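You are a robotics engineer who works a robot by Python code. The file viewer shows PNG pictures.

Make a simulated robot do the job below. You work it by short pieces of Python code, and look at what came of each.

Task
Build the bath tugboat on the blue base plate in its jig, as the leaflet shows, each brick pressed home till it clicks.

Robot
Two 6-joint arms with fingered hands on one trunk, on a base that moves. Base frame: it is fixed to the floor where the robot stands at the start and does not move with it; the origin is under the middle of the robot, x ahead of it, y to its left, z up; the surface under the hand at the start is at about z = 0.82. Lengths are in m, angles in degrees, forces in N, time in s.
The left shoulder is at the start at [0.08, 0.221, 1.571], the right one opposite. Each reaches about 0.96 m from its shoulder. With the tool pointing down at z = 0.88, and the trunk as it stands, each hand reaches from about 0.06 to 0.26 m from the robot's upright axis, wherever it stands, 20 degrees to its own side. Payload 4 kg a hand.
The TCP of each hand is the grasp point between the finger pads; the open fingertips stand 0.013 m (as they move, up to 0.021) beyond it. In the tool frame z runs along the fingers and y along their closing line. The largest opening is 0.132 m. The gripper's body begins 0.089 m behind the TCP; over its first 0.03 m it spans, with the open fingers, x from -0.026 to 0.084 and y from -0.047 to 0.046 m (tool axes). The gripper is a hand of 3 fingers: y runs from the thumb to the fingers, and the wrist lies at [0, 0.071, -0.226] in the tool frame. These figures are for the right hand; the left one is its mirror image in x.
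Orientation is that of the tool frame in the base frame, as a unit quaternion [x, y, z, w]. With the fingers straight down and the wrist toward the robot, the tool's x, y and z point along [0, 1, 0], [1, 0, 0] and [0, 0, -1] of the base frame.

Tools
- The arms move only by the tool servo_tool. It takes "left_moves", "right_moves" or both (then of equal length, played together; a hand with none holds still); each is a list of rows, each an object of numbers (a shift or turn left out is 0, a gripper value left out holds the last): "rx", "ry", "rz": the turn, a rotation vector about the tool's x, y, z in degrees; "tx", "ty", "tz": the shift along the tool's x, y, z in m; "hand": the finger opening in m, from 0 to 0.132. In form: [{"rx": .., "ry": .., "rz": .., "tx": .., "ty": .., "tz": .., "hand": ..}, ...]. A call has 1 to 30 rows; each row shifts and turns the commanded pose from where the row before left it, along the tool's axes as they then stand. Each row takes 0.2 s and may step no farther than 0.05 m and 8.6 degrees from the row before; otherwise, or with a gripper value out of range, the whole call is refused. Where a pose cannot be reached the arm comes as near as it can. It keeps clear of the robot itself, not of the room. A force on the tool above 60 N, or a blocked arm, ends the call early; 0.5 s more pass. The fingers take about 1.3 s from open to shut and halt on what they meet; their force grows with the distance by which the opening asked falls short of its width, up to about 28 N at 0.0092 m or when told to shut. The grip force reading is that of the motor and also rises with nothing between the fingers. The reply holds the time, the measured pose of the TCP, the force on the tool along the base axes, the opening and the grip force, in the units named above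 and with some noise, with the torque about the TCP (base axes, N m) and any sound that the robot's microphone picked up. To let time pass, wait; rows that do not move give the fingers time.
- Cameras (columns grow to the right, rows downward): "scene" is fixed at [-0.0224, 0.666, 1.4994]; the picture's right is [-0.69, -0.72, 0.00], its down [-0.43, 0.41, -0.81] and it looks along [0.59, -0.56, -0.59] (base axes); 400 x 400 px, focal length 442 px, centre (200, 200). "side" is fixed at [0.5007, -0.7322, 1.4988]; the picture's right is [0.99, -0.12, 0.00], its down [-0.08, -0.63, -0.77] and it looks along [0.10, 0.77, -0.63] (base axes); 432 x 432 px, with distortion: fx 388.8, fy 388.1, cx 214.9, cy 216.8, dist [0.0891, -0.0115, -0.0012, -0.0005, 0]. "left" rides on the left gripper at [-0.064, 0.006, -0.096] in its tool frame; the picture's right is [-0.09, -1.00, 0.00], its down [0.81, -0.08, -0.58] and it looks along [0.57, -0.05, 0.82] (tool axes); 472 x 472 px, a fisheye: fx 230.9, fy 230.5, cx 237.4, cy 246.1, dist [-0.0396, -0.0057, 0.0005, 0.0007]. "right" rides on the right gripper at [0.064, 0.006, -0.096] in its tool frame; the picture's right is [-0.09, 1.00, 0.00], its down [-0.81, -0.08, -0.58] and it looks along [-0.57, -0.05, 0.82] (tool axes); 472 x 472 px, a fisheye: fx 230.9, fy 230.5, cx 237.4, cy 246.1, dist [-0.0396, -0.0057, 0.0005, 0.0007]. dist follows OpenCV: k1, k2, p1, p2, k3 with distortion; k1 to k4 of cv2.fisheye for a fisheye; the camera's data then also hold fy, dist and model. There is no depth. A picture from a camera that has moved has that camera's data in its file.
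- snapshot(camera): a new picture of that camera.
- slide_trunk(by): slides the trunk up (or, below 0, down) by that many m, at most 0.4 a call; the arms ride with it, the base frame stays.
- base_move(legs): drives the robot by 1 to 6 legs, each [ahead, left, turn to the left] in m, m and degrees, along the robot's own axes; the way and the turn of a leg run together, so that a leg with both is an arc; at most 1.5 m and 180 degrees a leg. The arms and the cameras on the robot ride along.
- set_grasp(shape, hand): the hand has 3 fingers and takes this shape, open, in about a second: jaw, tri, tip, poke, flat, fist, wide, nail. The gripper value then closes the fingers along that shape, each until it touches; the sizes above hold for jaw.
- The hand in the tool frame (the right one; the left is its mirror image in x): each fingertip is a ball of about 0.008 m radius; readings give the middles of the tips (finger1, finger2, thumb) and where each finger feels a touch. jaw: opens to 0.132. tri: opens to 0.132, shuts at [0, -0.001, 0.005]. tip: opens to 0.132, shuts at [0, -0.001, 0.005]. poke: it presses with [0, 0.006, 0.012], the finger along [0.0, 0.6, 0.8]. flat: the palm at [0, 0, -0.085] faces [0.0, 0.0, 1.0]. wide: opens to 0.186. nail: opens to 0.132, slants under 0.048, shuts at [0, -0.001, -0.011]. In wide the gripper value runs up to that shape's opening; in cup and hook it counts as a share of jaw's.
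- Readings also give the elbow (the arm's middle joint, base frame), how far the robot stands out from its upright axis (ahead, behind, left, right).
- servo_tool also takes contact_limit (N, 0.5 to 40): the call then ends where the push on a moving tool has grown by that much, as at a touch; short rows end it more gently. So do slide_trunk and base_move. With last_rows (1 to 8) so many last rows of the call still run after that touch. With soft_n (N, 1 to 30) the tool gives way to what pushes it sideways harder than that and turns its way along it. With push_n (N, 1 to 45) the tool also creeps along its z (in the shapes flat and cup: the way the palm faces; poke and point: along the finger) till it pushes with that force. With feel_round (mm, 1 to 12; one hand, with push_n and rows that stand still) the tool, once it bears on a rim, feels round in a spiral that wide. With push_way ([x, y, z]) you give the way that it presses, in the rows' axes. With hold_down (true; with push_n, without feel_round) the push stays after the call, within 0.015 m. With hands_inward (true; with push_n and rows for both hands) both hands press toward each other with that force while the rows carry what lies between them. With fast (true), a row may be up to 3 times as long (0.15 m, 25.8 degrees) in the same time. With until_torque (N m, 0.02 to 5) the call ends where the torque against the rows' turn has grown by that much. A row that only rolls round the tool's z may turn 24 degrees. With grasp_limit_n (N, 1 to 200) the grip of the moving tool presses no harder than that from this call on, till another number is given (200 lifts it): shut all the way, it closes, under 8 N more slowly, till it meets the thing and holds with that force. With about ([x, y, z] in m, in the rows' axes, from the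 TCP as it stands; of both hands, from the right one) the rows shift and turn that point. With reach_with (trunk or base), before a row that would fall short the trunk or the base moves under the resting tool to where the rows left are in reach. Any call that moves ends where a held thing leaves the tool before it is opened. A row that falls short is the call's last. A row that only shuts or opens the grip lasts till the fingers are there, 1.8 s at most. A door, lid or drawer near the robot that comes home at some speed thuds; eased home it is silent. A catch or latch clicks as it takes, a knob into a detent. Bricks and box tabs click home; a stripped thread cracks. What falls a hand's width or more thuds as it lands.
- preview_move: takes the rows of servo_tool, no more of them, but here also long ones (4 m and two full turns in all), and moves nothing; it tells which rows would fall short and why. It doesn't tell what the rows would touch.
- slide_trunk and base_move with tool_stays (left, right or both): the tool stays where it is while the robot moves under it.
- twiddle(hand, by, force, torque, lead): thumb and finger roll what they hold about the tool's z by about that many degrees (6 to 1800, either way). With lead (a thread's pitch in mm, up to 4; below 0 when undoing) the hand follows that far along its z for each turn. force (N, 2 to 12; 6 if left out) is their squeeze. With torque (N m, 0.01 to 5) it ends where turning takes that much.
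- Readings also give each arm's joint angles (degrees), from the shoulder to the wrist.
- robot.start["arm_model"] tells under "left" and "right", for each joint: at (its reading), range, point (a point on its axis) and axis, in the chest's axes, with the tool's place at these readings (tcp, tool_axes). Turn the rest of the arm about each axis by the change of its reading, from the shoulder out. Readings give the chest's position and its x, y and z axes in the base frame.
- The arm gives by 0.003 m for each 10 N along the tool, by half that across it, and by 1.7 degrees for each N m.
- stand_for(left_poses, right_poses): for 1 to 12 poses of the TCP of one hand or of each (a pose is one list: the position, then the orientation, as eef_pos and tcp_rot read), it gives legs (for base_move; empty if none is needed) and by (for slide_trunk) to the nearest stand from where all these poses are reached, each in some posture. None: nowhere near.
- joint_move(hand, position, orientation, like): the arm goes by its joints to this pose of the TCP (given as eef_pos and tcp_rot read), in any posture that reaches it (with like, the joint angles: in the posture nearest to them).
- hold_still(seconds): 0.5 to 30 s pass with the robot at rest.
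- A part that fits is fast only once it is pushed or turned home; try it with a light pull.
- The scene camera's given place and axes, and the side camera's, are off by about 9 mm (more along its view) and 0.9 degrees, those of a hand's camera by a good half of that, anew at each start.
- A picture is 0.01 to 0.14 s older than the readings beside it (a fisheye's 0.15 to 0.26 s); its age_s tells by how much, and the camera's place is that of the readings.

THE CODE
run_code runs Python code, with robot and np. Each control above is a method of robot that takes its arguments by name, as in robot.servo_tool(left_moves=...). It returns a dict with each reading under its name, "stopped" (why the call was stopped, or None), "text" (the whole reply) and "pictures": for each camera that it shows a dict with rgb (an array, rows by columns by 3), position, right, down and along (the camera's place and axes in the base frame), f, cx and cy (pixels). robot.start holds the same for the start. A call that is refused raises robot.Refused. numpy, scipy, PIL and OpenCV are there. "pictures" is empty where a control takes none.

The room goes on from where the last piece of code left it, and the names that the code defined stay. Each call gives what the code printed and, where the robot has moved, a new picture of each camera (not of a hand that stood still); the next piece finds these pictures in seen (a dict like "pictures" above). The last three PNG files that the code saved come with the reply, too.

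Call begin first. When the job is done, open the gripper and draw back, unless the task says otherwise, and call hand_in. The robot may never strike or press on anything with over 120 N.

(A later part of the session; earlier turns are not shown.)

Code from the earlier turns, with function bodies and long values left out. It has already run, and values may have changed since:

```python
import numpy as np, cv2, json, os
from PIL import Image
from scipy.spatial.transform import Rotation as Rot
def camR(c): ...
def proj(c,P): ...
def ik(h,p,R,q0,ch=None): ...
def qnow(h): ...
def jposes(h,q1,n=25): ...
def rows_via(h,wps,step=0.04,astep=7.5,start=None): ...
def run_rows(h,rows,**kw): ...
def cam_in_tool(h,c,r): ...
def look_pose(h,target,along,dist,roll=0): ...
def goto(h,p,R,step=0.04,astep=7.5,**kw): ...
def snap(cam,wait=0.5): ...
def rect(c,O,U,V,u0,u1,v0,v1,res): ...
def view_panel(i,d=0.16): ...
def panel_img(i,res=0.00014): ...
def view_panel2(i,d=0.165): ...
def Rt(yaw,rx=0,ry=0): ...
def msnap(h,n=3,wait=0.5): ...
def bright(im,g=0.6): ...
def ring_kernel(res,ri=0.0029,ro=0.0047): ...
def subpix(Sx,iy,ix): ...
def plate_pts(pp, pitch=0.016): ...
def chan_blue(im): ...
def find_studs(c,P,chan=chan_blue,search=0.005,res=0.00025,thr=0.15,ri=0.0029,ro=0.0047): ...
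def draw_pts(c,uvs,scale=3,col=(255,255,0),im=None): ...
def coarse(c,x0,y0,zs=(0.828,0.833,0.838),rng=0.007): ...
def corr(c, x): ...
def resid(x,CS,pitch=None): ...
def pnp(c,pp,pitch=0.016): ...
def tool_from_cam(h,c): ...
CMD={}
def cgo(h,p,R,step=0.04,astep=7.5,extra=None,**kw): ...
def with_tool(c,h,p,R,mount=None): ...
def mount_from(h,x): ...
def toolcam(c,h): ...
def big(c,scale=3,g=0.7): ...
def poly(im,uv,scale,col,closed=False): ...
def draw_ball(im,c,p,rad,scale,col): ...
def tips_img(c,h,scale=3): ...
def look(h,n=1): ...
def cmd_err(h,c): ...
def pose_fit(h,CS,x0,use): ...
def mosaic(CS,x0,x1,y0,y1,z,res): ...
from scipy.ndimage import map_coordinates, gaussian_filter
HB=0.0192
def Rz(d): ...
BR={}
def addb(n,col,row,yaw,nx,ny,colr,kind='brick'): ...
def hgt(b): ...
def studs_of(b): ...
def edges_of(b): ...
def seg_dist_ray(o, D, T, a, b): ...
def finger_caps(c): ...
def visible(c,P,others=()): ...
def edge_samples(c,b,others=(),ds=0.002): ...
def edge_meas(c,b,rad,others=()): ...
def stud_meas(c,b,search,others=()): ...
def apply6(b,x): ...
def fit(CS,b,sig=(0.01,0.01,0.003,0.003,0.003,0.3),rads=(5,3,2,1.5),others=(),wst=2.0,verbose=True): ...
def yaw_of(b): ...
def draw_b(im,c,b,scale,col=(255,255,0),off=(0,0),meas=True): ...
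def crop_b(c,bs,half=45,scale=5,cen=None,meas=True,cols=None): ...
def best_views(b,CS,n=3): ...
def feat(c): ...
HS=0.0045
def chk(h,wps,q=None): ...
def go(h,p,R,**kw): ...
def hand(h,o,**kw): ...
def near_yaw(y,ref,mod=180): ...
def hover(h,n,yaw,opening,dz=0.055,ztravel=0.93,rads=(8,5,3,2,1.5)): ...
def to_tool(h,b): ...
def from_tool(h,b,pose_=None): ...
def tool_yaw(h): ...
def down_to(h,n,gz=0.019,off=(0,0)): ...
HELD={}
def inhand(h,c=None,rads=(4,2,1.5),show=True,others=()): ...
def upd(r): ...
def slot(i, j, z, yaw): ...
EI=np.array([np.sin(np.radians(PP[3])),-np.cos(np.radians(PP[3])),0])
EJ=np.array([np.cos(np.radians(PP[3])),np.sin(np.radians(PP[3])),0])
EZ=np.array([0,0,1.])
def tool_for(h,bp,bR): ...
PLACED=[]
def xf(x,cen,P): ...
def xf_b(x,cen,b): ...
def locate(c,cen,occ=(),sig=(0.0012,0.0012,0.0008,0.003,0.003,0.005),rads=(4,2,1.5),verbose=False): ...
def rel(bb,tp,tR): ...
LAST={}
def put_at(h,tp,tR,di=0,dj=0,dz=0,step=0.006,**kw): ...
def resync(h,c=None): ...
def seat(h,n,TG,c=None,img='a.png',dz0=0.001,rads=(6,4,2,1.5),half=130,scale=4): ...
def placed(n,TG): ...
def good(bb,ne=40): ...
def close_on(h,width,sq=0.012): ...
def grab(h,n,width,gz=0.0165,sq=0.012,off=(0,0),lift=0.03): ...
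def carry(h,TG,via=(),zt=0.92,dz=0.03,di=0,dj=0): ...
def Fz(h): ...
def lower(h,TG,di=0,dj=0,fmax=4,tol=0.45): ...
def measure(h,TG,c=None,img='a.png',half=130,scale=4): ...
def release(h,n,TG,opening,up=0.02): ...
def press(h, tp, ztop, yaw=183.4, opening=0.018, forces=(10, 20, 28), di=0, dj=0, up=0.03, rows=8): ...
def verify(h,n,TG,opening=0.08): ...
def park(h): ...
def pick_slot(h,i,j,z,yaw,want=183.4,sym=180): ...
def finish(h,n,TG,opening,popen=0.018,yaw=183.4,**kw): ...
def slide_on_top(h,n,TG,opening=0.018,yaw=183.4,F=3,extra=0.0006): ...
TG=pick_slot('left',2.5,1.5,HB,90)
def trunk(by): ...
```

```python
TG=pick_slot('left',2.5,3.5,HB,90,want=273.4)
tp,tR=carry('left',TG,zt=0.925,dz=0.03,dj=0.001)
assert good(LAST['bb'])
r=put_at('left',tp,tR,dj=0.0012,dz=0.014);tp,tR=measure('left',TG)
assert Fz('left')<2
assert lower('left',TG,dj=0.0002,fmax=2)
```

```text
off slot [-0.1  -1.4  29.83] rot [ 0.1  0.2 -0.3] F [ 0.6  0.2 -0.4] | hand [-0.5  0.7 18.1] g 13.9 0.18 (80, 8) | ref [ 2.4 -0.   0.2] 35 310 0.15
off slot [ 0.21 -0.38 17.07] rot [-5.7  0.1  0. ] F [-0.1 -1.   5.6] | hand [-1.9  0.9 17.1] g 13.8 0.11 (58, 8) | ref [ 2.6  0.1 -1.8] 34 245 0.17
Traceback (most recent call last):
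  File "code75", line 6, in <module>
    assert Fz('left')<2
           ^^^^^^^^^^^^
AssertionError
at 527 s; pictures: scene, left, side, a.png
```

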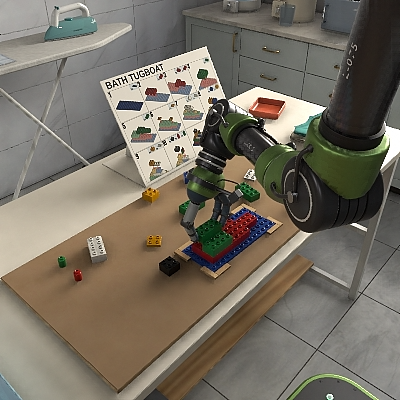

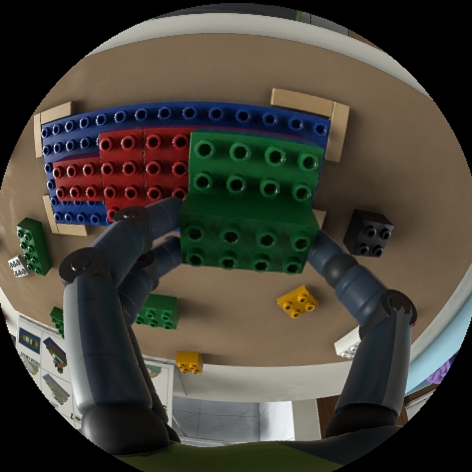

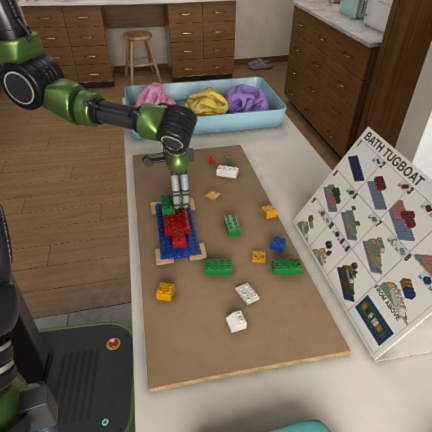

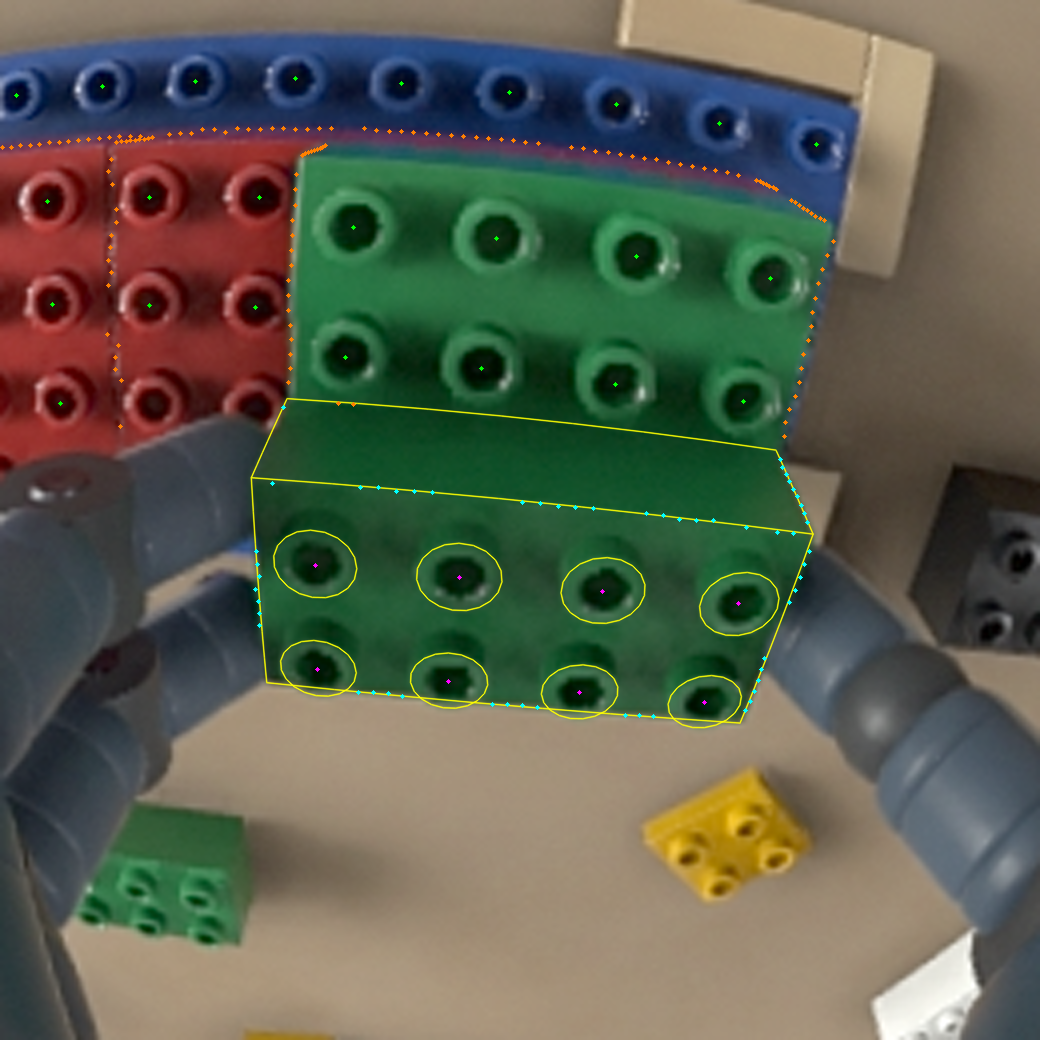

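```python
def put_at(h,tp,tR,di=0,dj=0,dz=0,step=0.006,**kw):
    p,R=tool_for(h,tp+di*EI+dj*EJ+dz*EZ,tR);p0=CMD[h][0]
    if p0[2]-p[2]>0.002: go(h,[p[0],p[1],p0[2]],R,step=step)
    return go(h,p,R,step=step,**kw)
go('left',CMD['left'][0]+[0,0,0.013],CMD['left'][1],step=0.005)
tp,tR=measure('left',TG)
put_at('left',tp,tR,dj=0.002,dz=0.026);tp,tR=measure('left',TG)
r=put_at('left',tp,tR,dj=0.0018,dz=0.014);tp,tR=measure('left',TG)
assert Fz('left')<2
assert lower('left',TG,dj=0.0002,fmax=2)
```

```text
off slot [-0.29  1.51 27.6 ] rot [-0.2 -0.5  0.2] F [ 0.   0.2 -0.5] | hand [-0.5  0.5 17.9] g 14.1 0.19 (83, 8) | ref [ 2.1 -0.1 -0.1] 36 279 0.18
off slot [-0.2   2.06 26.21] rot [ 0.2 -0.   0.3] F [ 0.  -0.1  0.3] | hand [-0.4  0.4 18. ] g 14.3 0.19 (85, 8) | ref [ 2.2 -0.3 -0.4] 36 277 0.17
off slot [ 0.27  0.75 13.43] rot [-0.5 -0.3 -0.5] F [-0.3  0.1 -0.2] | hand [-0.9  0.6 17.6] g 13.7 0.11 (63, 8) | ref [ 2.8 -0.1  0.5] 32 284 0.14
off slot [0.16 0.   7.24] rot [ 0.   0.1 -0. ] F [ 0.5  0.1 -0.2] | hand [-0.8  0.6 17.6] g 13.9 0.11 (61, 8) | ref [ 3.   0.1 -0.5] 30 273 0.14
off slot [-0.14  0.27  3.39] rot [-0.2  0.1 -0.1] F [0.7 0.  1.6] | hand [-0.9  0.6 17.4] g 14.8 0.11 (60, 8) | ref [ 2.8 -0.1 -0.5] 30 282 0.13
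off slot [-0.    0.04  3.48] rot [-0.5 -0.2 -0.2] F [-0.1  0.4  3. ] | hand [-1.2  0.7 17. ] g 13.8 0.12 (63, 8) | ref [ 2.7 -0.  -1.4] 29 285 0.14
at 535 s; pictures: scene, left, side, a.png
```

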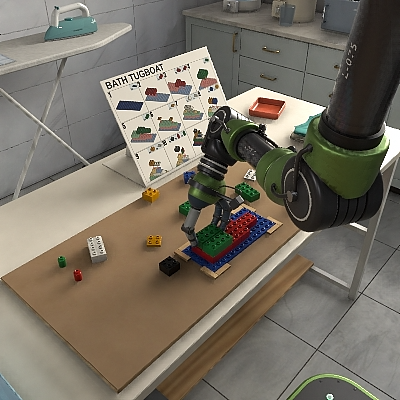

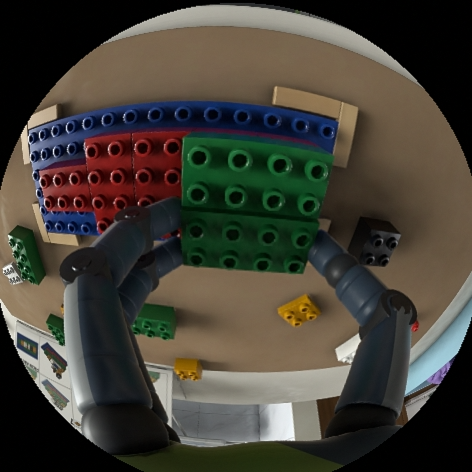

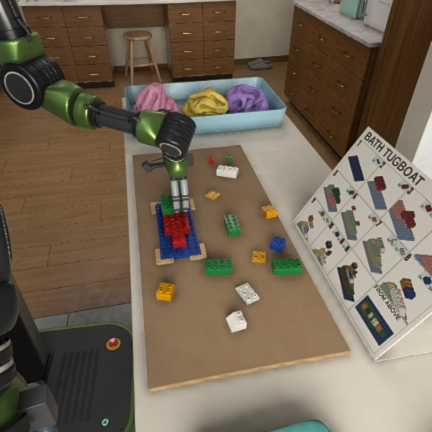

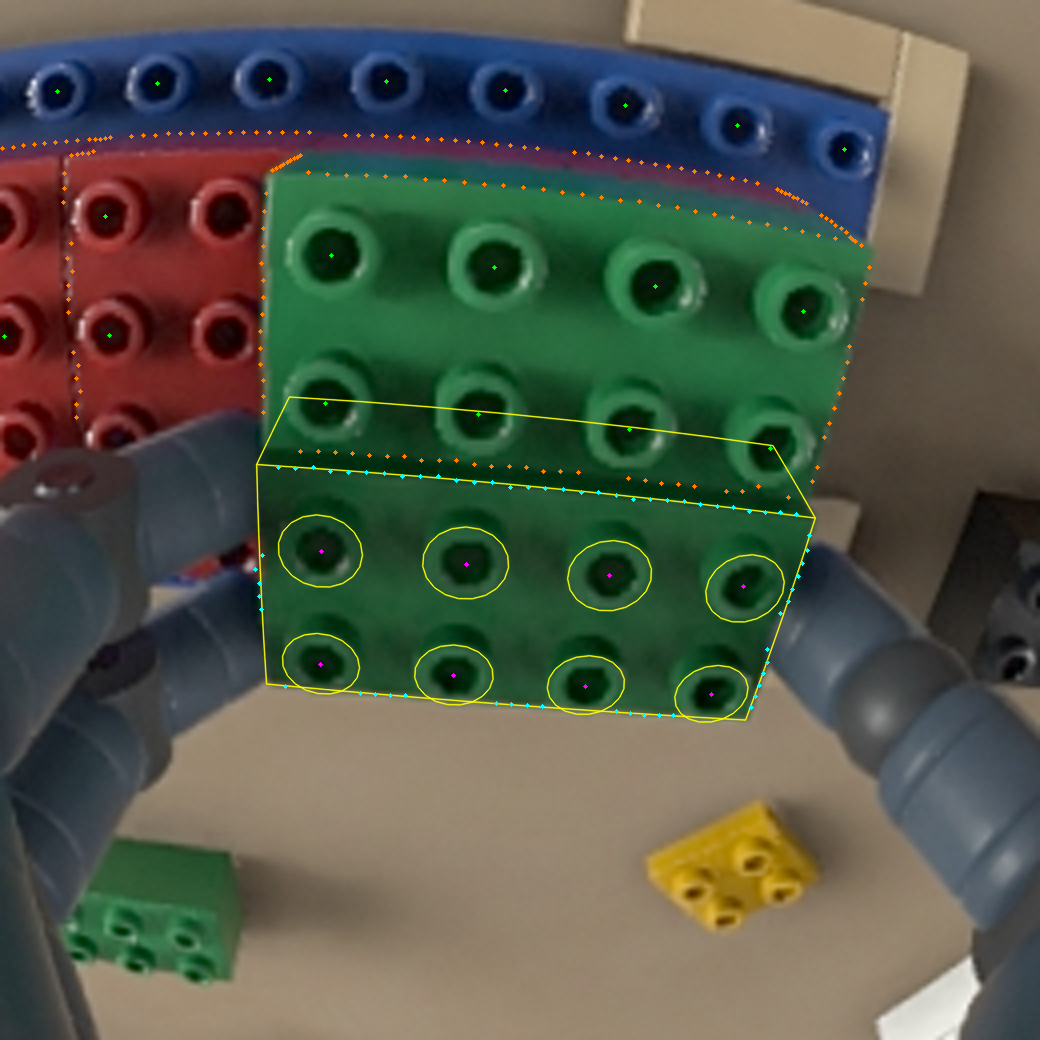

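```python
finish('left','Gb',TG,0.078,popen=0.018,yaw=273.4,forces=(10,20,28,35))
```

```text
t=536.5 left p=[0.5117 0.1236 0.8764] yaw=-86.8 z=[ 0.0042 -0.0079 -1.    ] F=[-0.3, 0.1, -0.1] T=[-0.02, -0.01, -0.01] open=0.076 g=0.0 stop=None
Gb off slot (i,j,z) mm [-0.08  0.19  3.07] rot [-0.48 -0.09 -0.07] res 0.11 (78, 8) | ref [2.6 0.3 0. ] 35 276 0.16
t=544.6 left p=[0.5116 0.1245 0.895 ] yaw=-86.9 z=[ 0.004   0.0001 -1.    ] F=[-1.2, 0.0, 11.0] T=[-0.12, 0.04, -0.02] open=0.0173 g=0.0 stop=None
t=546.8 left p=[0.5126 0.1247 0.8944] yaw=-87.0 z=[ 0.0058  0.0082 -1.    ] F=[-2.0, 0.9, 18.9] T=[0.03, 0.03, -0.04] open=0.0163 g=0.1 stop=None
t=549.1 left p=[0.5112 0.1232 0.8923] yaw=-86.9 z=[ 0.012   0.0003 -0.9999] F=[-1.6, 0.3, 27.3] T=[-0.12, 0.0, -0.08] open=0.0183 g=0.1 stop=None
t=551.3 left p=[0.5128 0.123  0.892 ] yaw=-87.0 z=[ 0.0101 -0.0057 -0.9999] F=[-4.4, 2.7, 35.2] T=[-0.29, 0.02, -0.06] open=0.0172 g=0.0 stop=None
no click
Gb off slot (i,j,z) mm [-0.69 -2.51  3.4 ] rot [-2.13  1.67  0.65] res 0.15 (74, 6) | ref [1.7 0.4 0.1] 37 247 0.18
NOT home
at 555 s; pictures: scene, left, side, a.png
```

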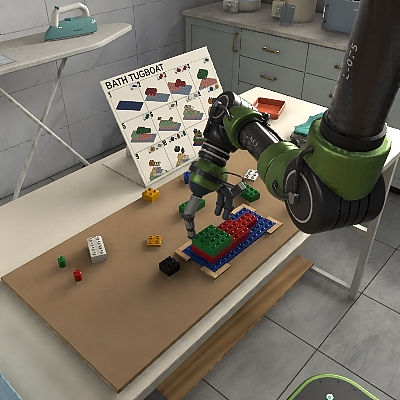

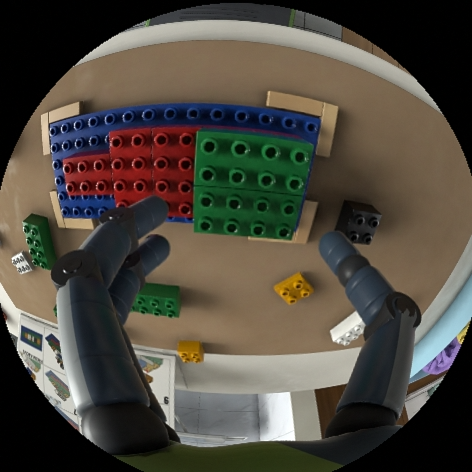

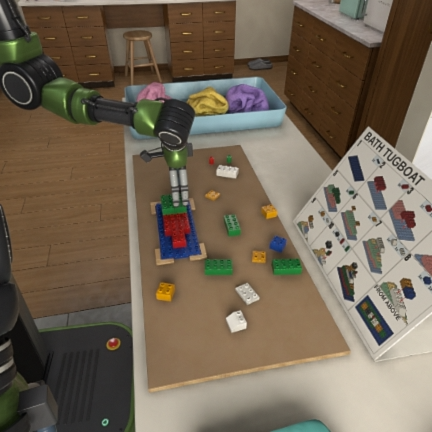

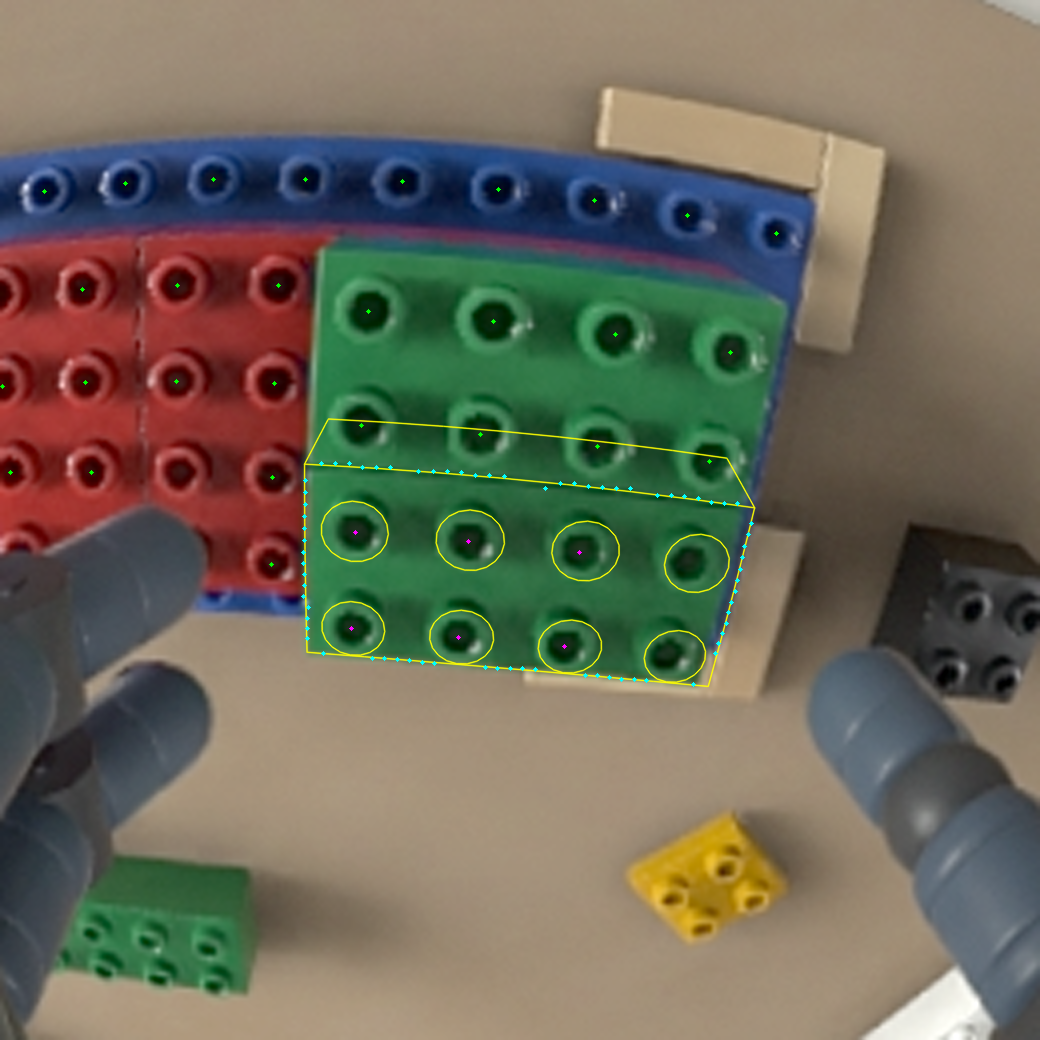

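```python
c1=LAST['c']
go('left',[0.52,0.15,0.925],Rt(250));go('left',[0.50,0.19,0.915],Rt(200,0,-15))
seat('left','Gb',TG,dz0=0.001);c=LAST['c']
Image.fromarray(crop_b(c,[],70,8,cen=proj(c,TG[0]+[-0.016,0.02,0.0])[0])).save('b.png')
```

```text
Gb off slot (i,j,z) mm [-2.8   2.5   7.05] rot [7.07 1.73 0.42] res 0.11 (89, 4) | ref [0.8 0.7 0.3] 17 192 0.16
at 558 s; pictures: scene, left, side, a.png, b.png
```

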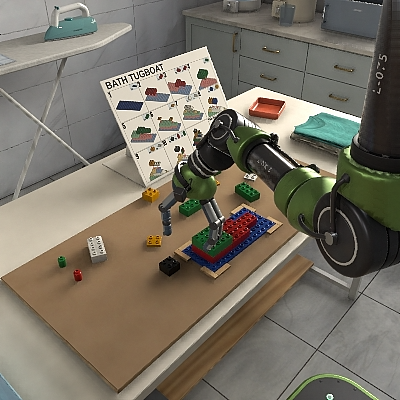

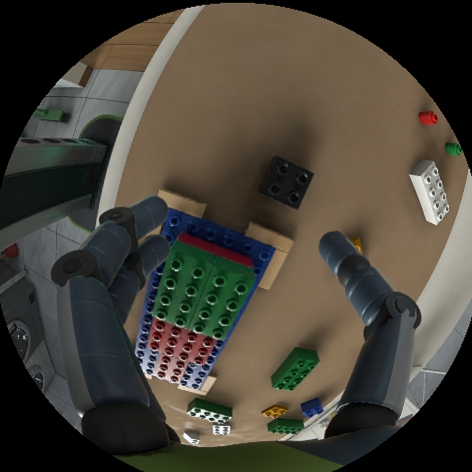

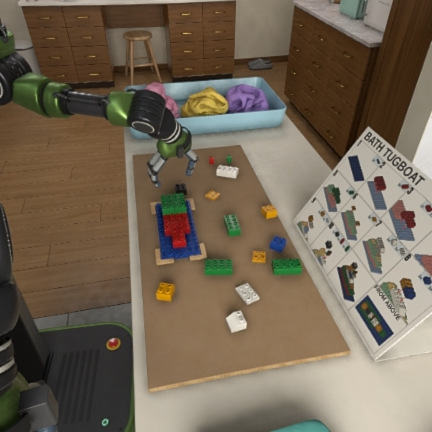

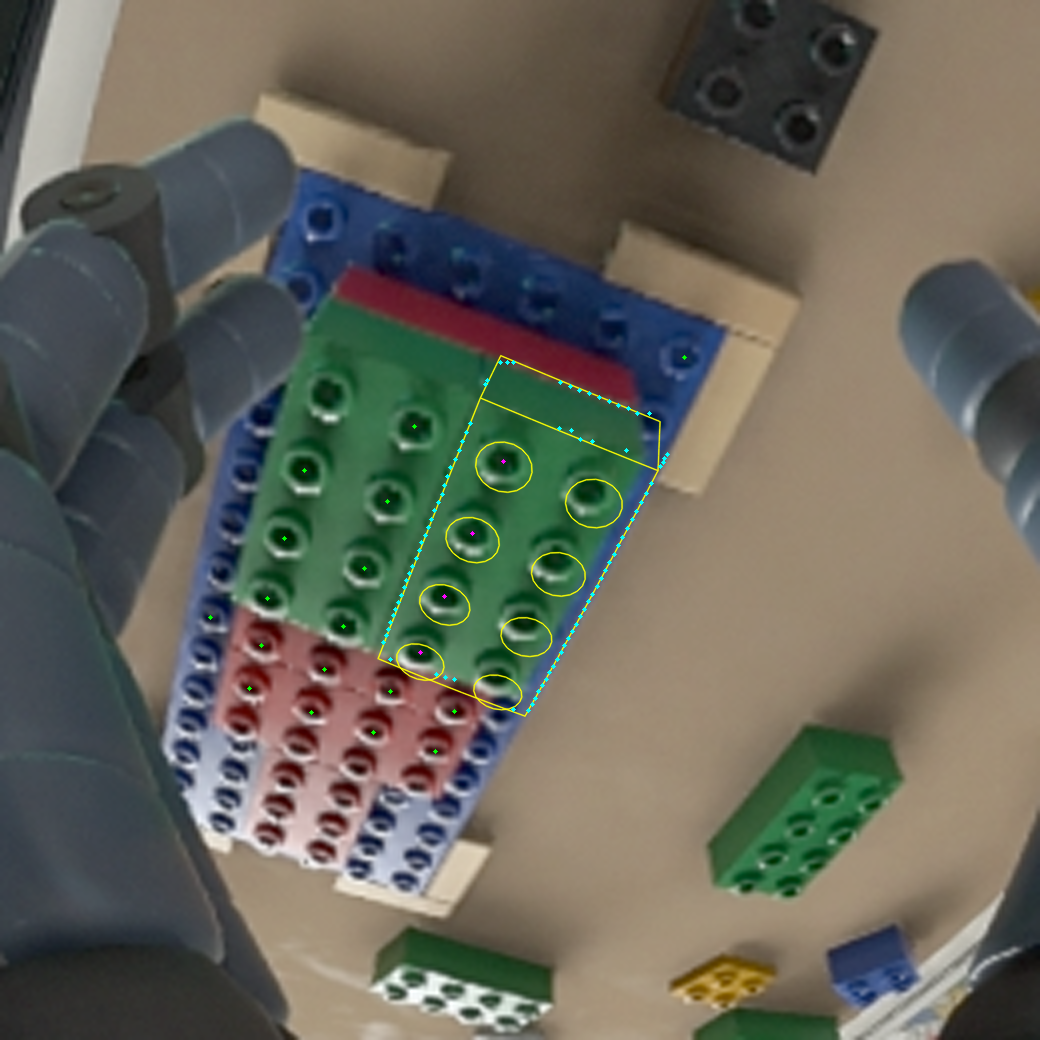

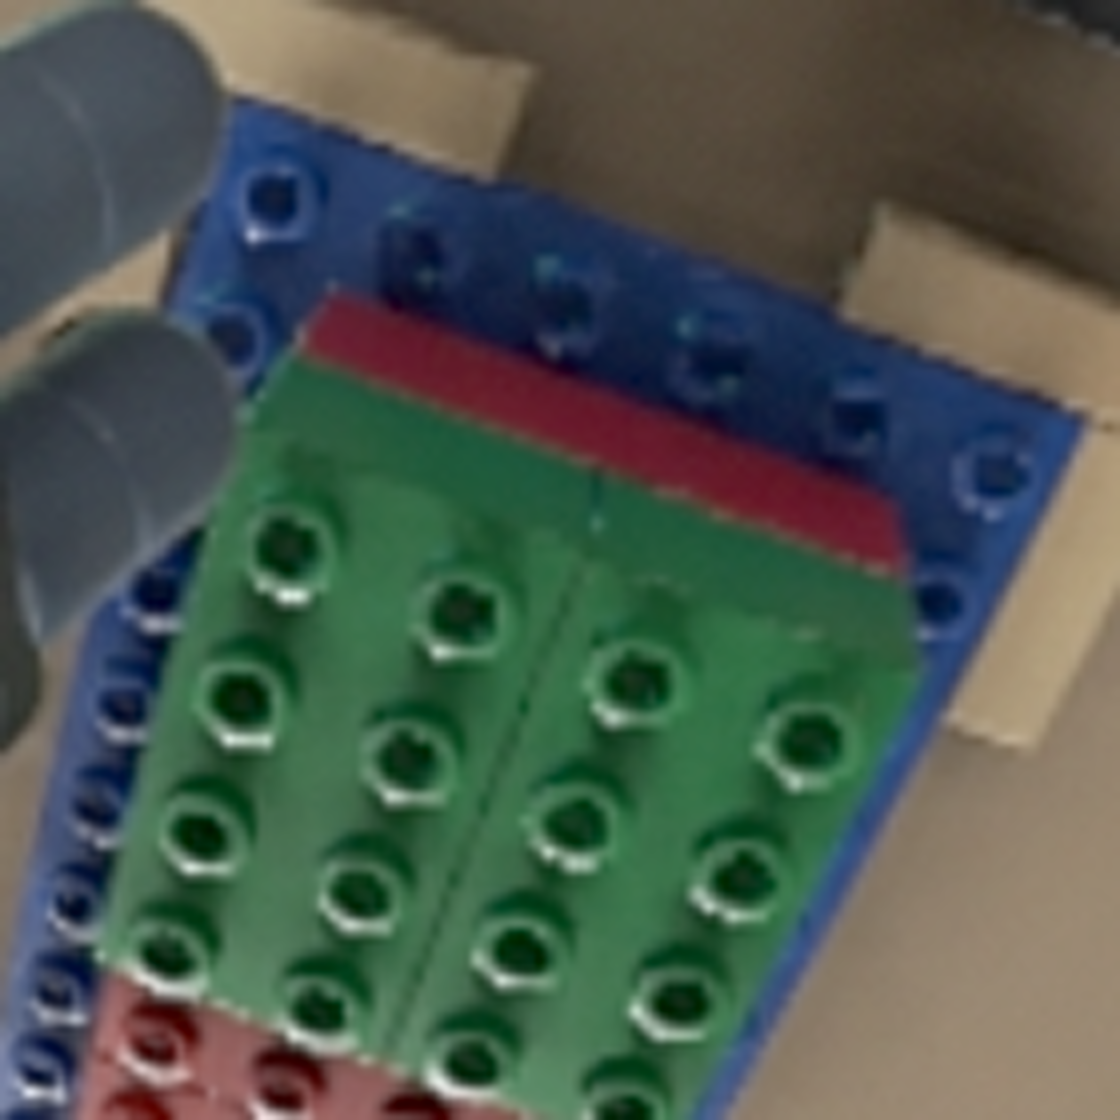

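```python
def member(c,col):
    key='mem_'+col
    if key not in c:
        im=gaussian_filter(c['rgb'].astype(float),(0.6,0.6,0));R,G,B=im[...,0],im[...,1],im[...,2];s=R+G+B+20
        m={'g':(G-np.maximum(R,B))/s/0.06,'r':(R-1.35*np.maximum(G,B))/s/0.06,'b':(B-np.maximum(R,G))/s/0.08,'y':np.minimum((G-1.35*B)/s/0.08,(R-G)/s/0.03),
           'w':np.minimum((np.minimum(np.minimum(R,G),B)/np.maximum(np.maximum(R,G),B).clip(1)-0.72)/0.08,(s/3-55)/25),'k':(np.minimum(np.minimum(R,G),B)/np.maximum(np.maximum(R,G),B).clip(1)-0.62)/0.15}[col]
        c[key]=np.clip(m,0.05,1)
    return c[key]
def edge_meas(c,b,rad,others=()):
    Q,Tn,W=edge_samples(c,b,others)
    if len(Q)==0: return Q,np.zeros((0,2)),np.zeros((0,2)),W
    P=b['p']+Q@b['R'].T;uv=proj(c,P);t=proj(c,P+Tn@b['R'].T*1e-4)-uv;t/=np.linalg.norm(t,axis=1,keepdims=True);n=np.stack([-t[:,1],t[:,0]],1)
    cen=proj(c,b['p']+b['R']@[0,0,hgt(b)/2])[0];n*=np.where(((uv-cen)*n).sum(1)>0,1,-1)[:,None]
    s=np.arange(-rad-0.75,rad+0.76,0.25);F=feat(c);pr=0
    for dt in (-1,0,1):
        xy=uv[:,None]+n[:,None]*s[None,:,None]+t[:,None]*dt
        pr=pr+np.stack([map_coordinates(F[...,k],[xy[...,1],xy[...,0]],order=1) for k in range(3)],-1)/3
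    g=pr[:,4:]-pr[:,:-4];ss=s[2:-2]
    xy=uv[:,None]+n[:,None]*(ss[None,:,None]-1.8);Mb=map_coordinates(member(c,b['col']),[xy[...,1],xy[...,0]],order=1)
    gm=g.mean(-1,keepdims=True);G=np.sqrt((gm[...,0]**2)*1.0+3*((g-gm)**2).sum(-1))
    G=gaussian_filter(G,(0,1.0));k=(np.minimum(G,2+0.2*G)*Mb*np.exp(-0.5*(ss/(rad*1.2))**2)).argmax(1)
    ii=np.arange(len(Q))
    for it in range(4):
        kk=np.clip(k,1,len(ss)-2);k=kk+(G[ii,kk+1]>G[ii,kk]).astype(int)-((G[ii,kk-1]>G[ii,kk])&(G[ii,kk+1]<=G[ii,kk])).astype(int)
    ok=(k>0)&(k<len(ss)-1);k=np.clip(k,1,len(ss)-2);a,m,d=G[ii,k-1],G[ii,k],G[ii,k+1]
    off=ss[k]+0.25*np.clip(0.5*(a-d)/np.minimum(a-2*m+d,-1e-9),-1,1);ok&=(m>0.35)&(Mb[ii,k]>0.3)
    return Q[ok],(uv+n*off[:,None])[ok],n[ok],(W*np.minimum(m/1.2,1))[ok]
def reg_cam(c,cen,occ=()):
    # camera pose re-expressed in the plate's nominal frame
    x,info=locate(c,cen,occ,sig=(0.002,0.002,0.002,0.004,0.004,0.006),rads=(6,4,2,1.5))
    Rx=Rot.from_rotvec(x[3:]).as_matrix();d=dict(c);d['position']=cen+Rx.T@(c['position']-cen-x[:3]);Rn=Rx.T@camR(c);d['right'],d['down'],d['along']=Rn.T;return d
def seat2(n,TG,CS,dz0=0.001,half=70,scale=5,rads=(4,3,2,1.5)):
    b=dict(BR[n]);b['p']=TG[0]+[0,0,dz0];b['R']=TG[1];b.pop('M',None)
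    V=[reg_cam(c,TG[0],[b]) for c in CS]
    bb=fit(V,b,(0.002,0.002,0.003,0.05,0.05,0.04),rads=rads,verbose=False,others=[o for o in PLACED if o['n']!=n])
    d,a=rel(bb,*TG);print(n,'multi-view off slot',np.round(d,2),'rot',np.round(a,2),'res %.2f'%bb['res'],bb['nm'])
    Image.fromarray(np.hstack([crop_b(c,[bb],half,scale) for c in V])).save('a.png');return bb
c2=c
for CS in ([c1],[c2],[c1,c2]): seat2('Gb',TG,CS)
```

```text
Gb multi-view off slot [ 0.14 -0.49  0.41] rot [-0.93  0.26  0.03] res 0.13 (51, 8)
Gb multi-view off slot [ 0.46 -0.06 -0.09] rot [-0.16  0.18 -0.05] res 0.10 (53, 8)
Gb multi-view off slot [ 0.12 -0.36  0.33] rot [-0.71  0.3   0.01] res 0.12 (104, 16)
at 558 s; pictures: a.png
```

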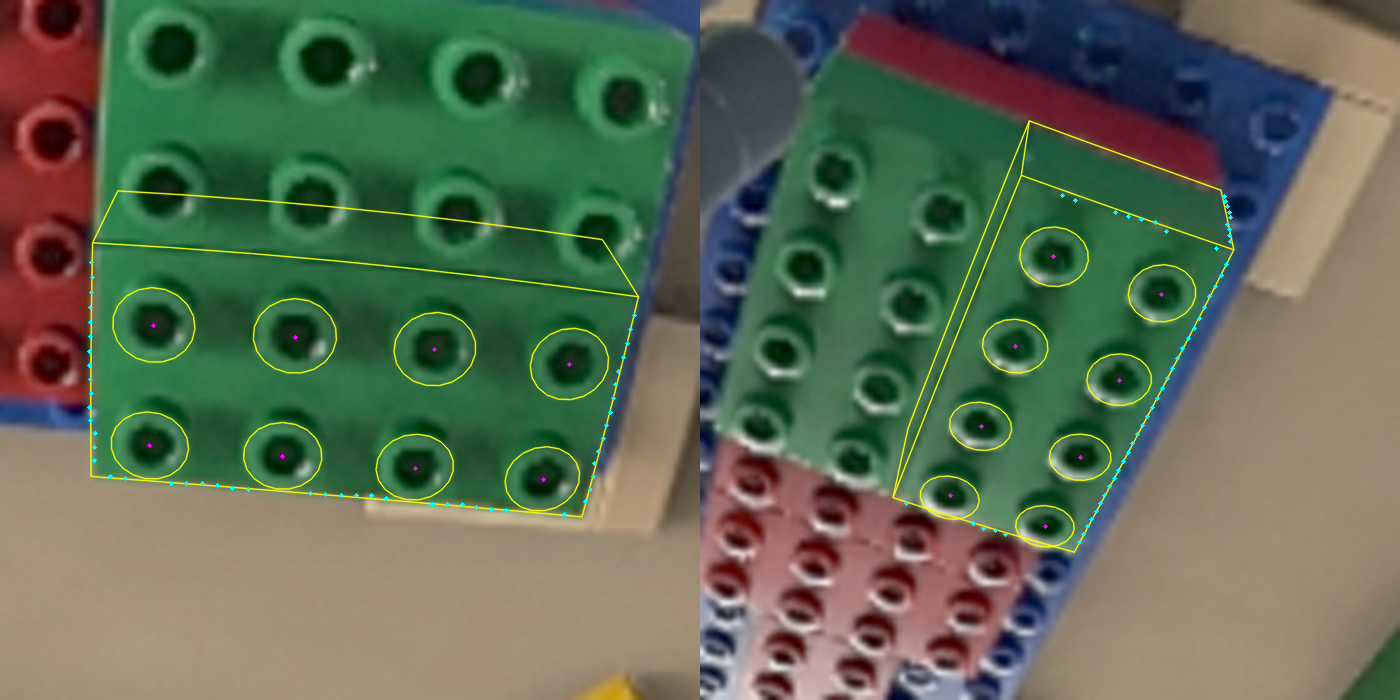

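```python
go('left',[0.51,0.125,0.925],Rt(183.4))
tp,tR=seat('left','Gb',TG,dz0=0.0,rads=(4,3,2,1.5))
ck=press('left',tp,tp[2]+HB+HS,opening=0.003,forces=(12,24,32,40),dj=0.001)
verify('left','Gb',TG)
```

```text
Gb off slot (i,j,z) mm [ 0.5   0.38 -0.46] rot [ 0.62 -0.06  0.02] res 0.10 (63, 8) | ref [1.1 1.5 1.3] 30 202 0.14
t=567.2 left p=[0.5118 0.1264 0.8949] yaw=-176.4 z=[ 0.0071 -0.0012 -1.    ] F=[-0.6, 1.9, 11.8] T=[0.09, -0.04, 0.05] open=0.0036 g=0.0 stop=None
   [heard] click
t=569.1 left p=[0.5118 0.1264 0.8948] yaw=-176.4 z=[ 0.0114 -0.0025 -0.9999] F=[-2.2, 2.1, 23.3] T=[0.15, -0.01, 0.01] open=0.0028 g=0.1 stop=None
CLICK
Gb off slot (i,j,z) mm [ 0.28  0.17 -0.09] rot [ 0.22 -0.32 -0.03] res 0.12 (63, 8) | ref [ 0.8  0.8 -0.3] 27 175 0.14
home
at 572 s; pictures: scene, left, side, a.png
```

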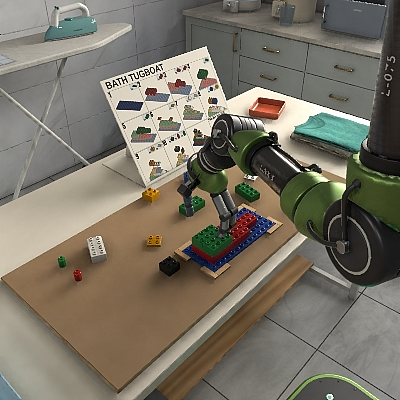

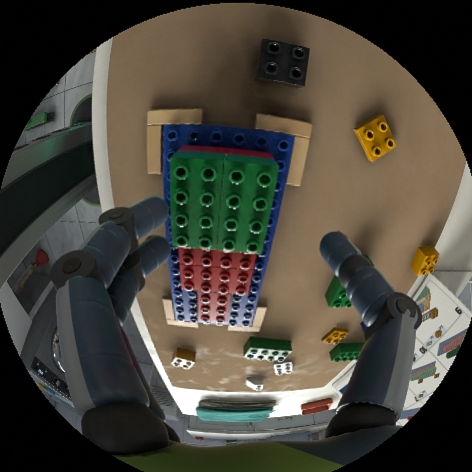

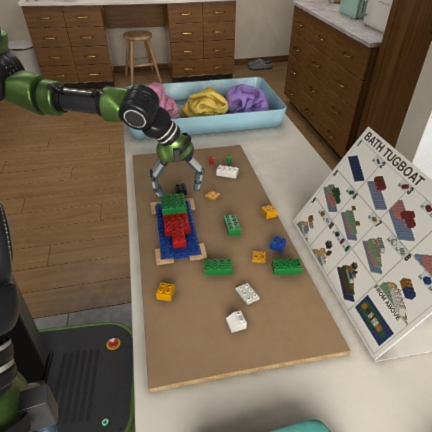

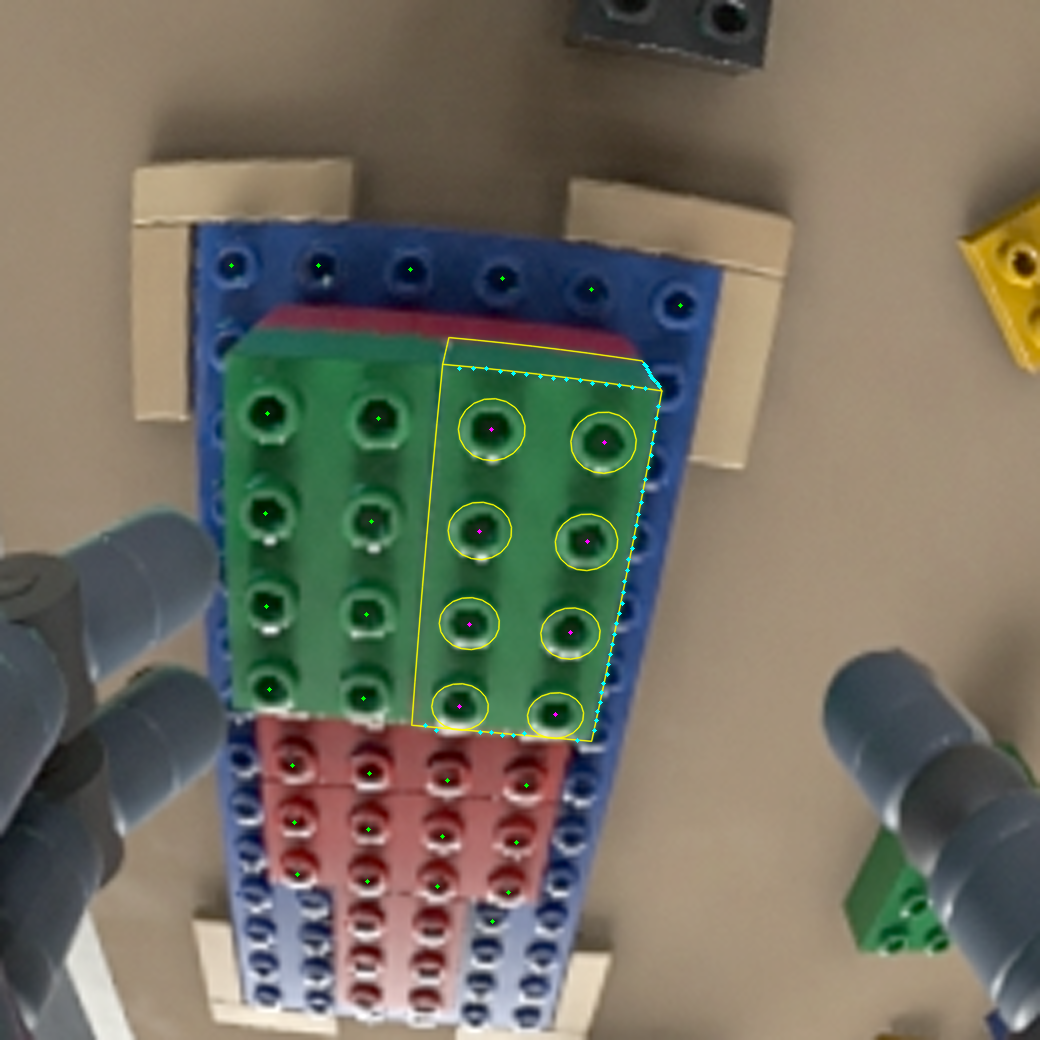

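```python
placed('Gb',TG)
def park(h,z=0.99):
    p,R=CMD[h];go(h,[p[0],p[1],max(p[2],0.98)],R,step=0.02)
    if h=='left': go(h,[0.52,0.36,z],Rt(220))
    else: go(h,[0.52,-0.30,z],Rt(145))
park('left',1.07);trunk(-0.09)
go('right',[0.52,-0.30,0.97],Rt(145));go('right',[0.57,-0.14,0.94],Rt(165))
c=hover('right','Ge',173.2,0.082)
assert good(BR['Ge'])
# right hand at yaw 183: the neighbour (stern side) is at tool -x
grab('right','Ge',0.064,sq=0.010,gz=0.019,off=(0.001,0))
```

```text
[0.0932, -0.0014, 1.4617]
cmd err (array([-0.4,  0.8,  1.4]), array([ 0.16,  0.2 , -0.44]))
Ge [ 0.5896 -0.1011  0.8293] yaw -6.1 up [0. 0.] res 0.14 (133, 5)
t=588.1 right p=[ 0.5885 -0.1008  0.8468] yaw=173.8 z=[-0.0056  0.0003 -1.    ] F=[-0.5, -0.9, 0.1] T=[-0.01, 0.02, 0.0] open=0.082 g=0.0 stop=None
Ge [ 0.5897 -0.1009  0.8305] yaw -6.3 up [0. 0.] res 0.16 (126, 1)
in tool mm [-1.1611 -0.1186 17.7568]
t=592.3 right p=[ 0.5884 -0.1009  0.8472] yaw=173.8 z=[-0.0043 -0.0012 -1.    ] F=[-0.4, -0.2, -0.7] T=[-0.01, -0.01, -0.03] open=0.0584 g=13.6 stop=None
[[0.0122, 0.0377, 0.0054], [-0.012, 0.0381, 0.0055], [-0.0001, -0.0371, 0.004]] [[0.0122, 0.0323, 0.0048], [-0.0105, 0.0321, 0.0053], [0.0006, -0.0312, 0.003]]
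in hand Ge mm [-1.   0.8 17.5] up [-1.6  0.5] yaw -89.8 res 0.09 (100, 1) open 0.0584 g 13.6
[[0.0122, 0.0377, 0.0054], [-0.012, 0.0381, 0.0055], [-0.0001, -0.0371, 0.004]] [[0.0115, 0.0323, 0.005], [-0.011, 0.0321, 0.005], [0.0002, -0.031, 0.0041]]
at 594 s; pictures: scene, right, left, side, a.png
```

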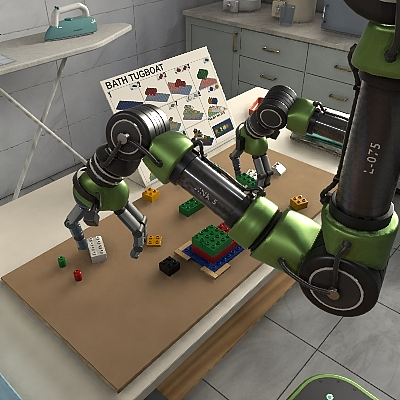

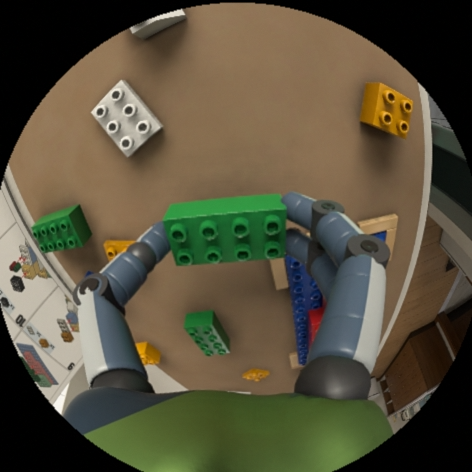

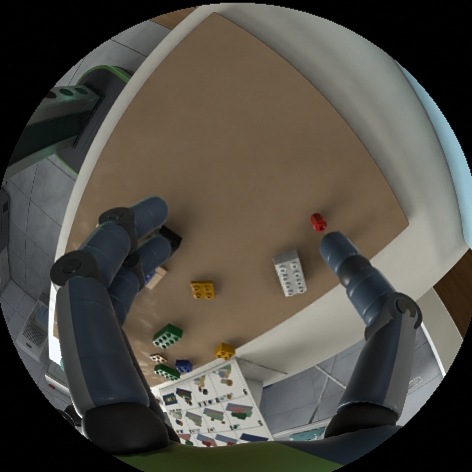

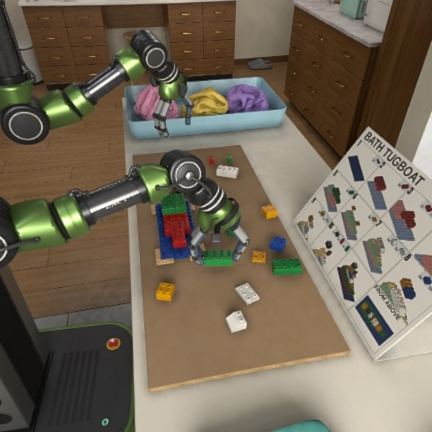

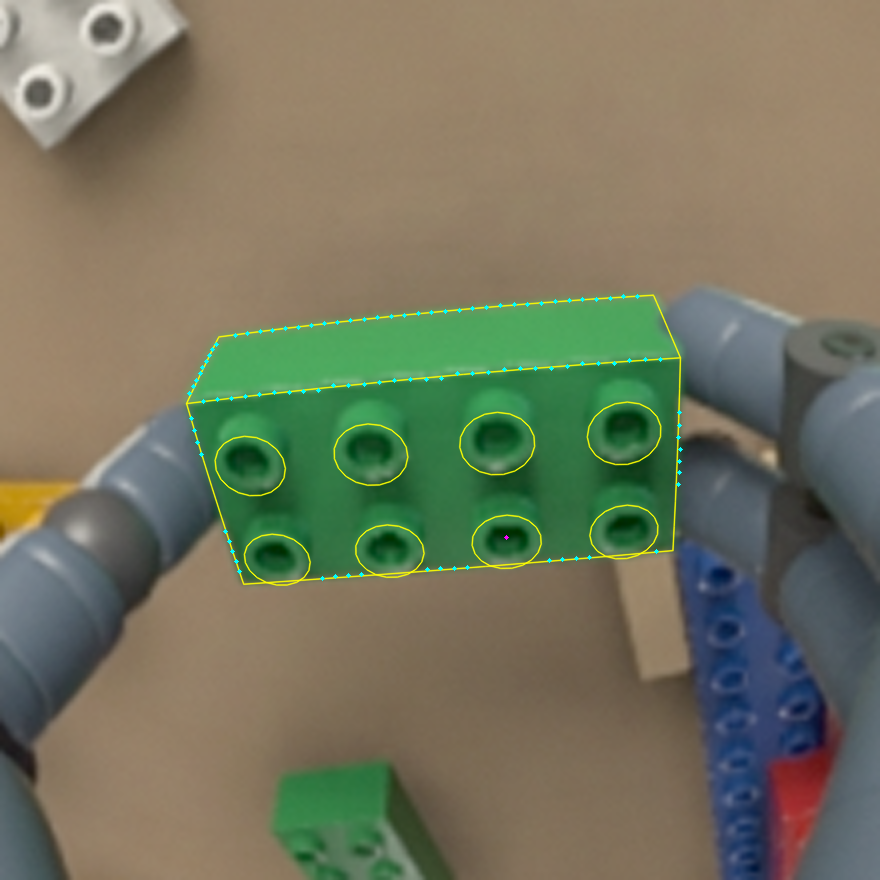

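```python
def beside(h,TG,di=0,dj=0,zt=0.93,via=(),dz=0.03):
    tp,tR=carry(h,TG,via=via,zt=zt,dz=dz,di=di*0.002,dj=dj*0.002)
    assert good(LAST['bb'],20)
    put_at(h,tp,tR,di=di*0.002,dj=dj*0.002,dz=0.025);tp,tR=measure(h,TG,img=None)
    put_at(h,tp,tR,di=di*0.0016,dj=dj*0.0016,dz=0.014);tp,tR=measure(h,TG)
    assert Fz(h)<2
    assert lower(h,TG,di=di*0.0002,dj=dj*0.0002,fmax=2)
TG=pick_slot('right',5.5,2.5,HB,0)
beside('right',TG,di=1)
finish('right','Ge',TG,0.078,popen=0.004,forces=(12,24,32))
```

```text
off slot [ 2.57 -1.45 31.99] rot [-0.6 -0.3  0.5] F [-0.1  0.1 -0.1] | hand [-0.5  1.1 16.8] g 13.1 0.11 (104, 0) | ref [ 1.1  0.1 -1.2] 42 204 0.20
off slot [ 2.16 -0.71 24.46] rot [-0.7 -0.2  0.1] F [-0.  -0.2 -0.2] | hand [-0.3  1.2 16.7] g 12.6 0.12 (104, 0) | ref [ 1.7  0.1 -0.6] 42 204 0.16
off slot [ 1.25  0.29 14.11] rot [ 0.9  0.2 -0.3] F [ 0.   0.1 -0.4] | hand [-0.5  1.  16.8] g 12.8 0.11 (103, 0) | ref [ 1.7 -0.  -0.9] 36 196 0.16
off slot [0.31 0.72 6.25] rot [ 0.2 -0.4 -0.3] F [-0.1  0.2  0.3] | hand [-0.4  1.  16.8] g 12.7 0.09 (103, 0) | ref [ 1.  -0.1 -0.8] 39 202 0.16
off slot [ 0.28 -0.19  6.42] rot [-0.3  0.   0.3] F [ 0.2 -0.1  0.3] | hand [-0.4  1.  16.6] g 13.0 0.09 (103, 0) | ref [ 1.1 -0.1 -1. ] 38 206 0.17
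off slot [-0.36 -0.04  3.46] rot [ 0.2 -0.2 -0.1] F [0.1 0.1 1.4] | hand [-0.5  0.9 16.6] g 13.2 0.12 (103, 0) | ref [ 1.3 -0.5 -1.2] 36 206 0.17
off slot [-0.41 -0.04  3.23] rot [-0.1 -0.4 -0. ] F [-0.3  0.4  2.9] | hand [-0.4  0.9 16.5] g 13.1 0.12 (103, 0) | ref [ 1.3 -0.6 -2. ] 36 203 0.15
t=609.3 right p=[0.4991 0.0738 0.8746] yaw=-176.3 z=[-0.0097  0.0365 -0.9993] F=[-0.1, -0.5, -0.2] T=[0.0, 0.02, -0.01] open=0.0771 g=0.0 stop=None
Ge off slot (i,j,z) mm [-0.14  0.04  3.96] rot [ 0.25 -0.7  -0.11] res 0.12 (127, 0) | ref [ 1.7 -0.2 -1.5] 45 198 0.22
t=618.8 right p=[0.4983 0.0754 0.8981] yaw=-176.4 z=[-0.0057 -0.0002 -1.    ] F=[-2.2, -1.6, 13.4] T=[-0.09, 0.14, -0.01] open=0.0027 g=0.0 stop=None
t=620.6 right p=[0.4981 0.0755 0.8962] yaw=-176.4 z=[-0.0042 -0.0015 -1.    ] F=[-3.9, -3.3, 22.9] T=[-0.13, 0.25, 0.0] open=0.0046 g=0.0 stop=None
   [heard] click
t=622.8 right p=[0.499  0.0756 0.8945] yaw=-176.4 z=[ 0. -0. -1.] F=[-3.4, -6.3, 33.7] T=[-0.17, 0.23, 0.01] open=0.0042 g=0.0 stop=None
CLICK
Ge off slot (i,j,z) mm [ 0.19 -0.13  0.35] rot [-0.66 -2.77 -0.23] res 0.13 (82, 3) | ref [ 0.5  0.5 -1.3] 49 197 0.18
NOT home
at 627 s; pictures: scene, right, side, a.png
```

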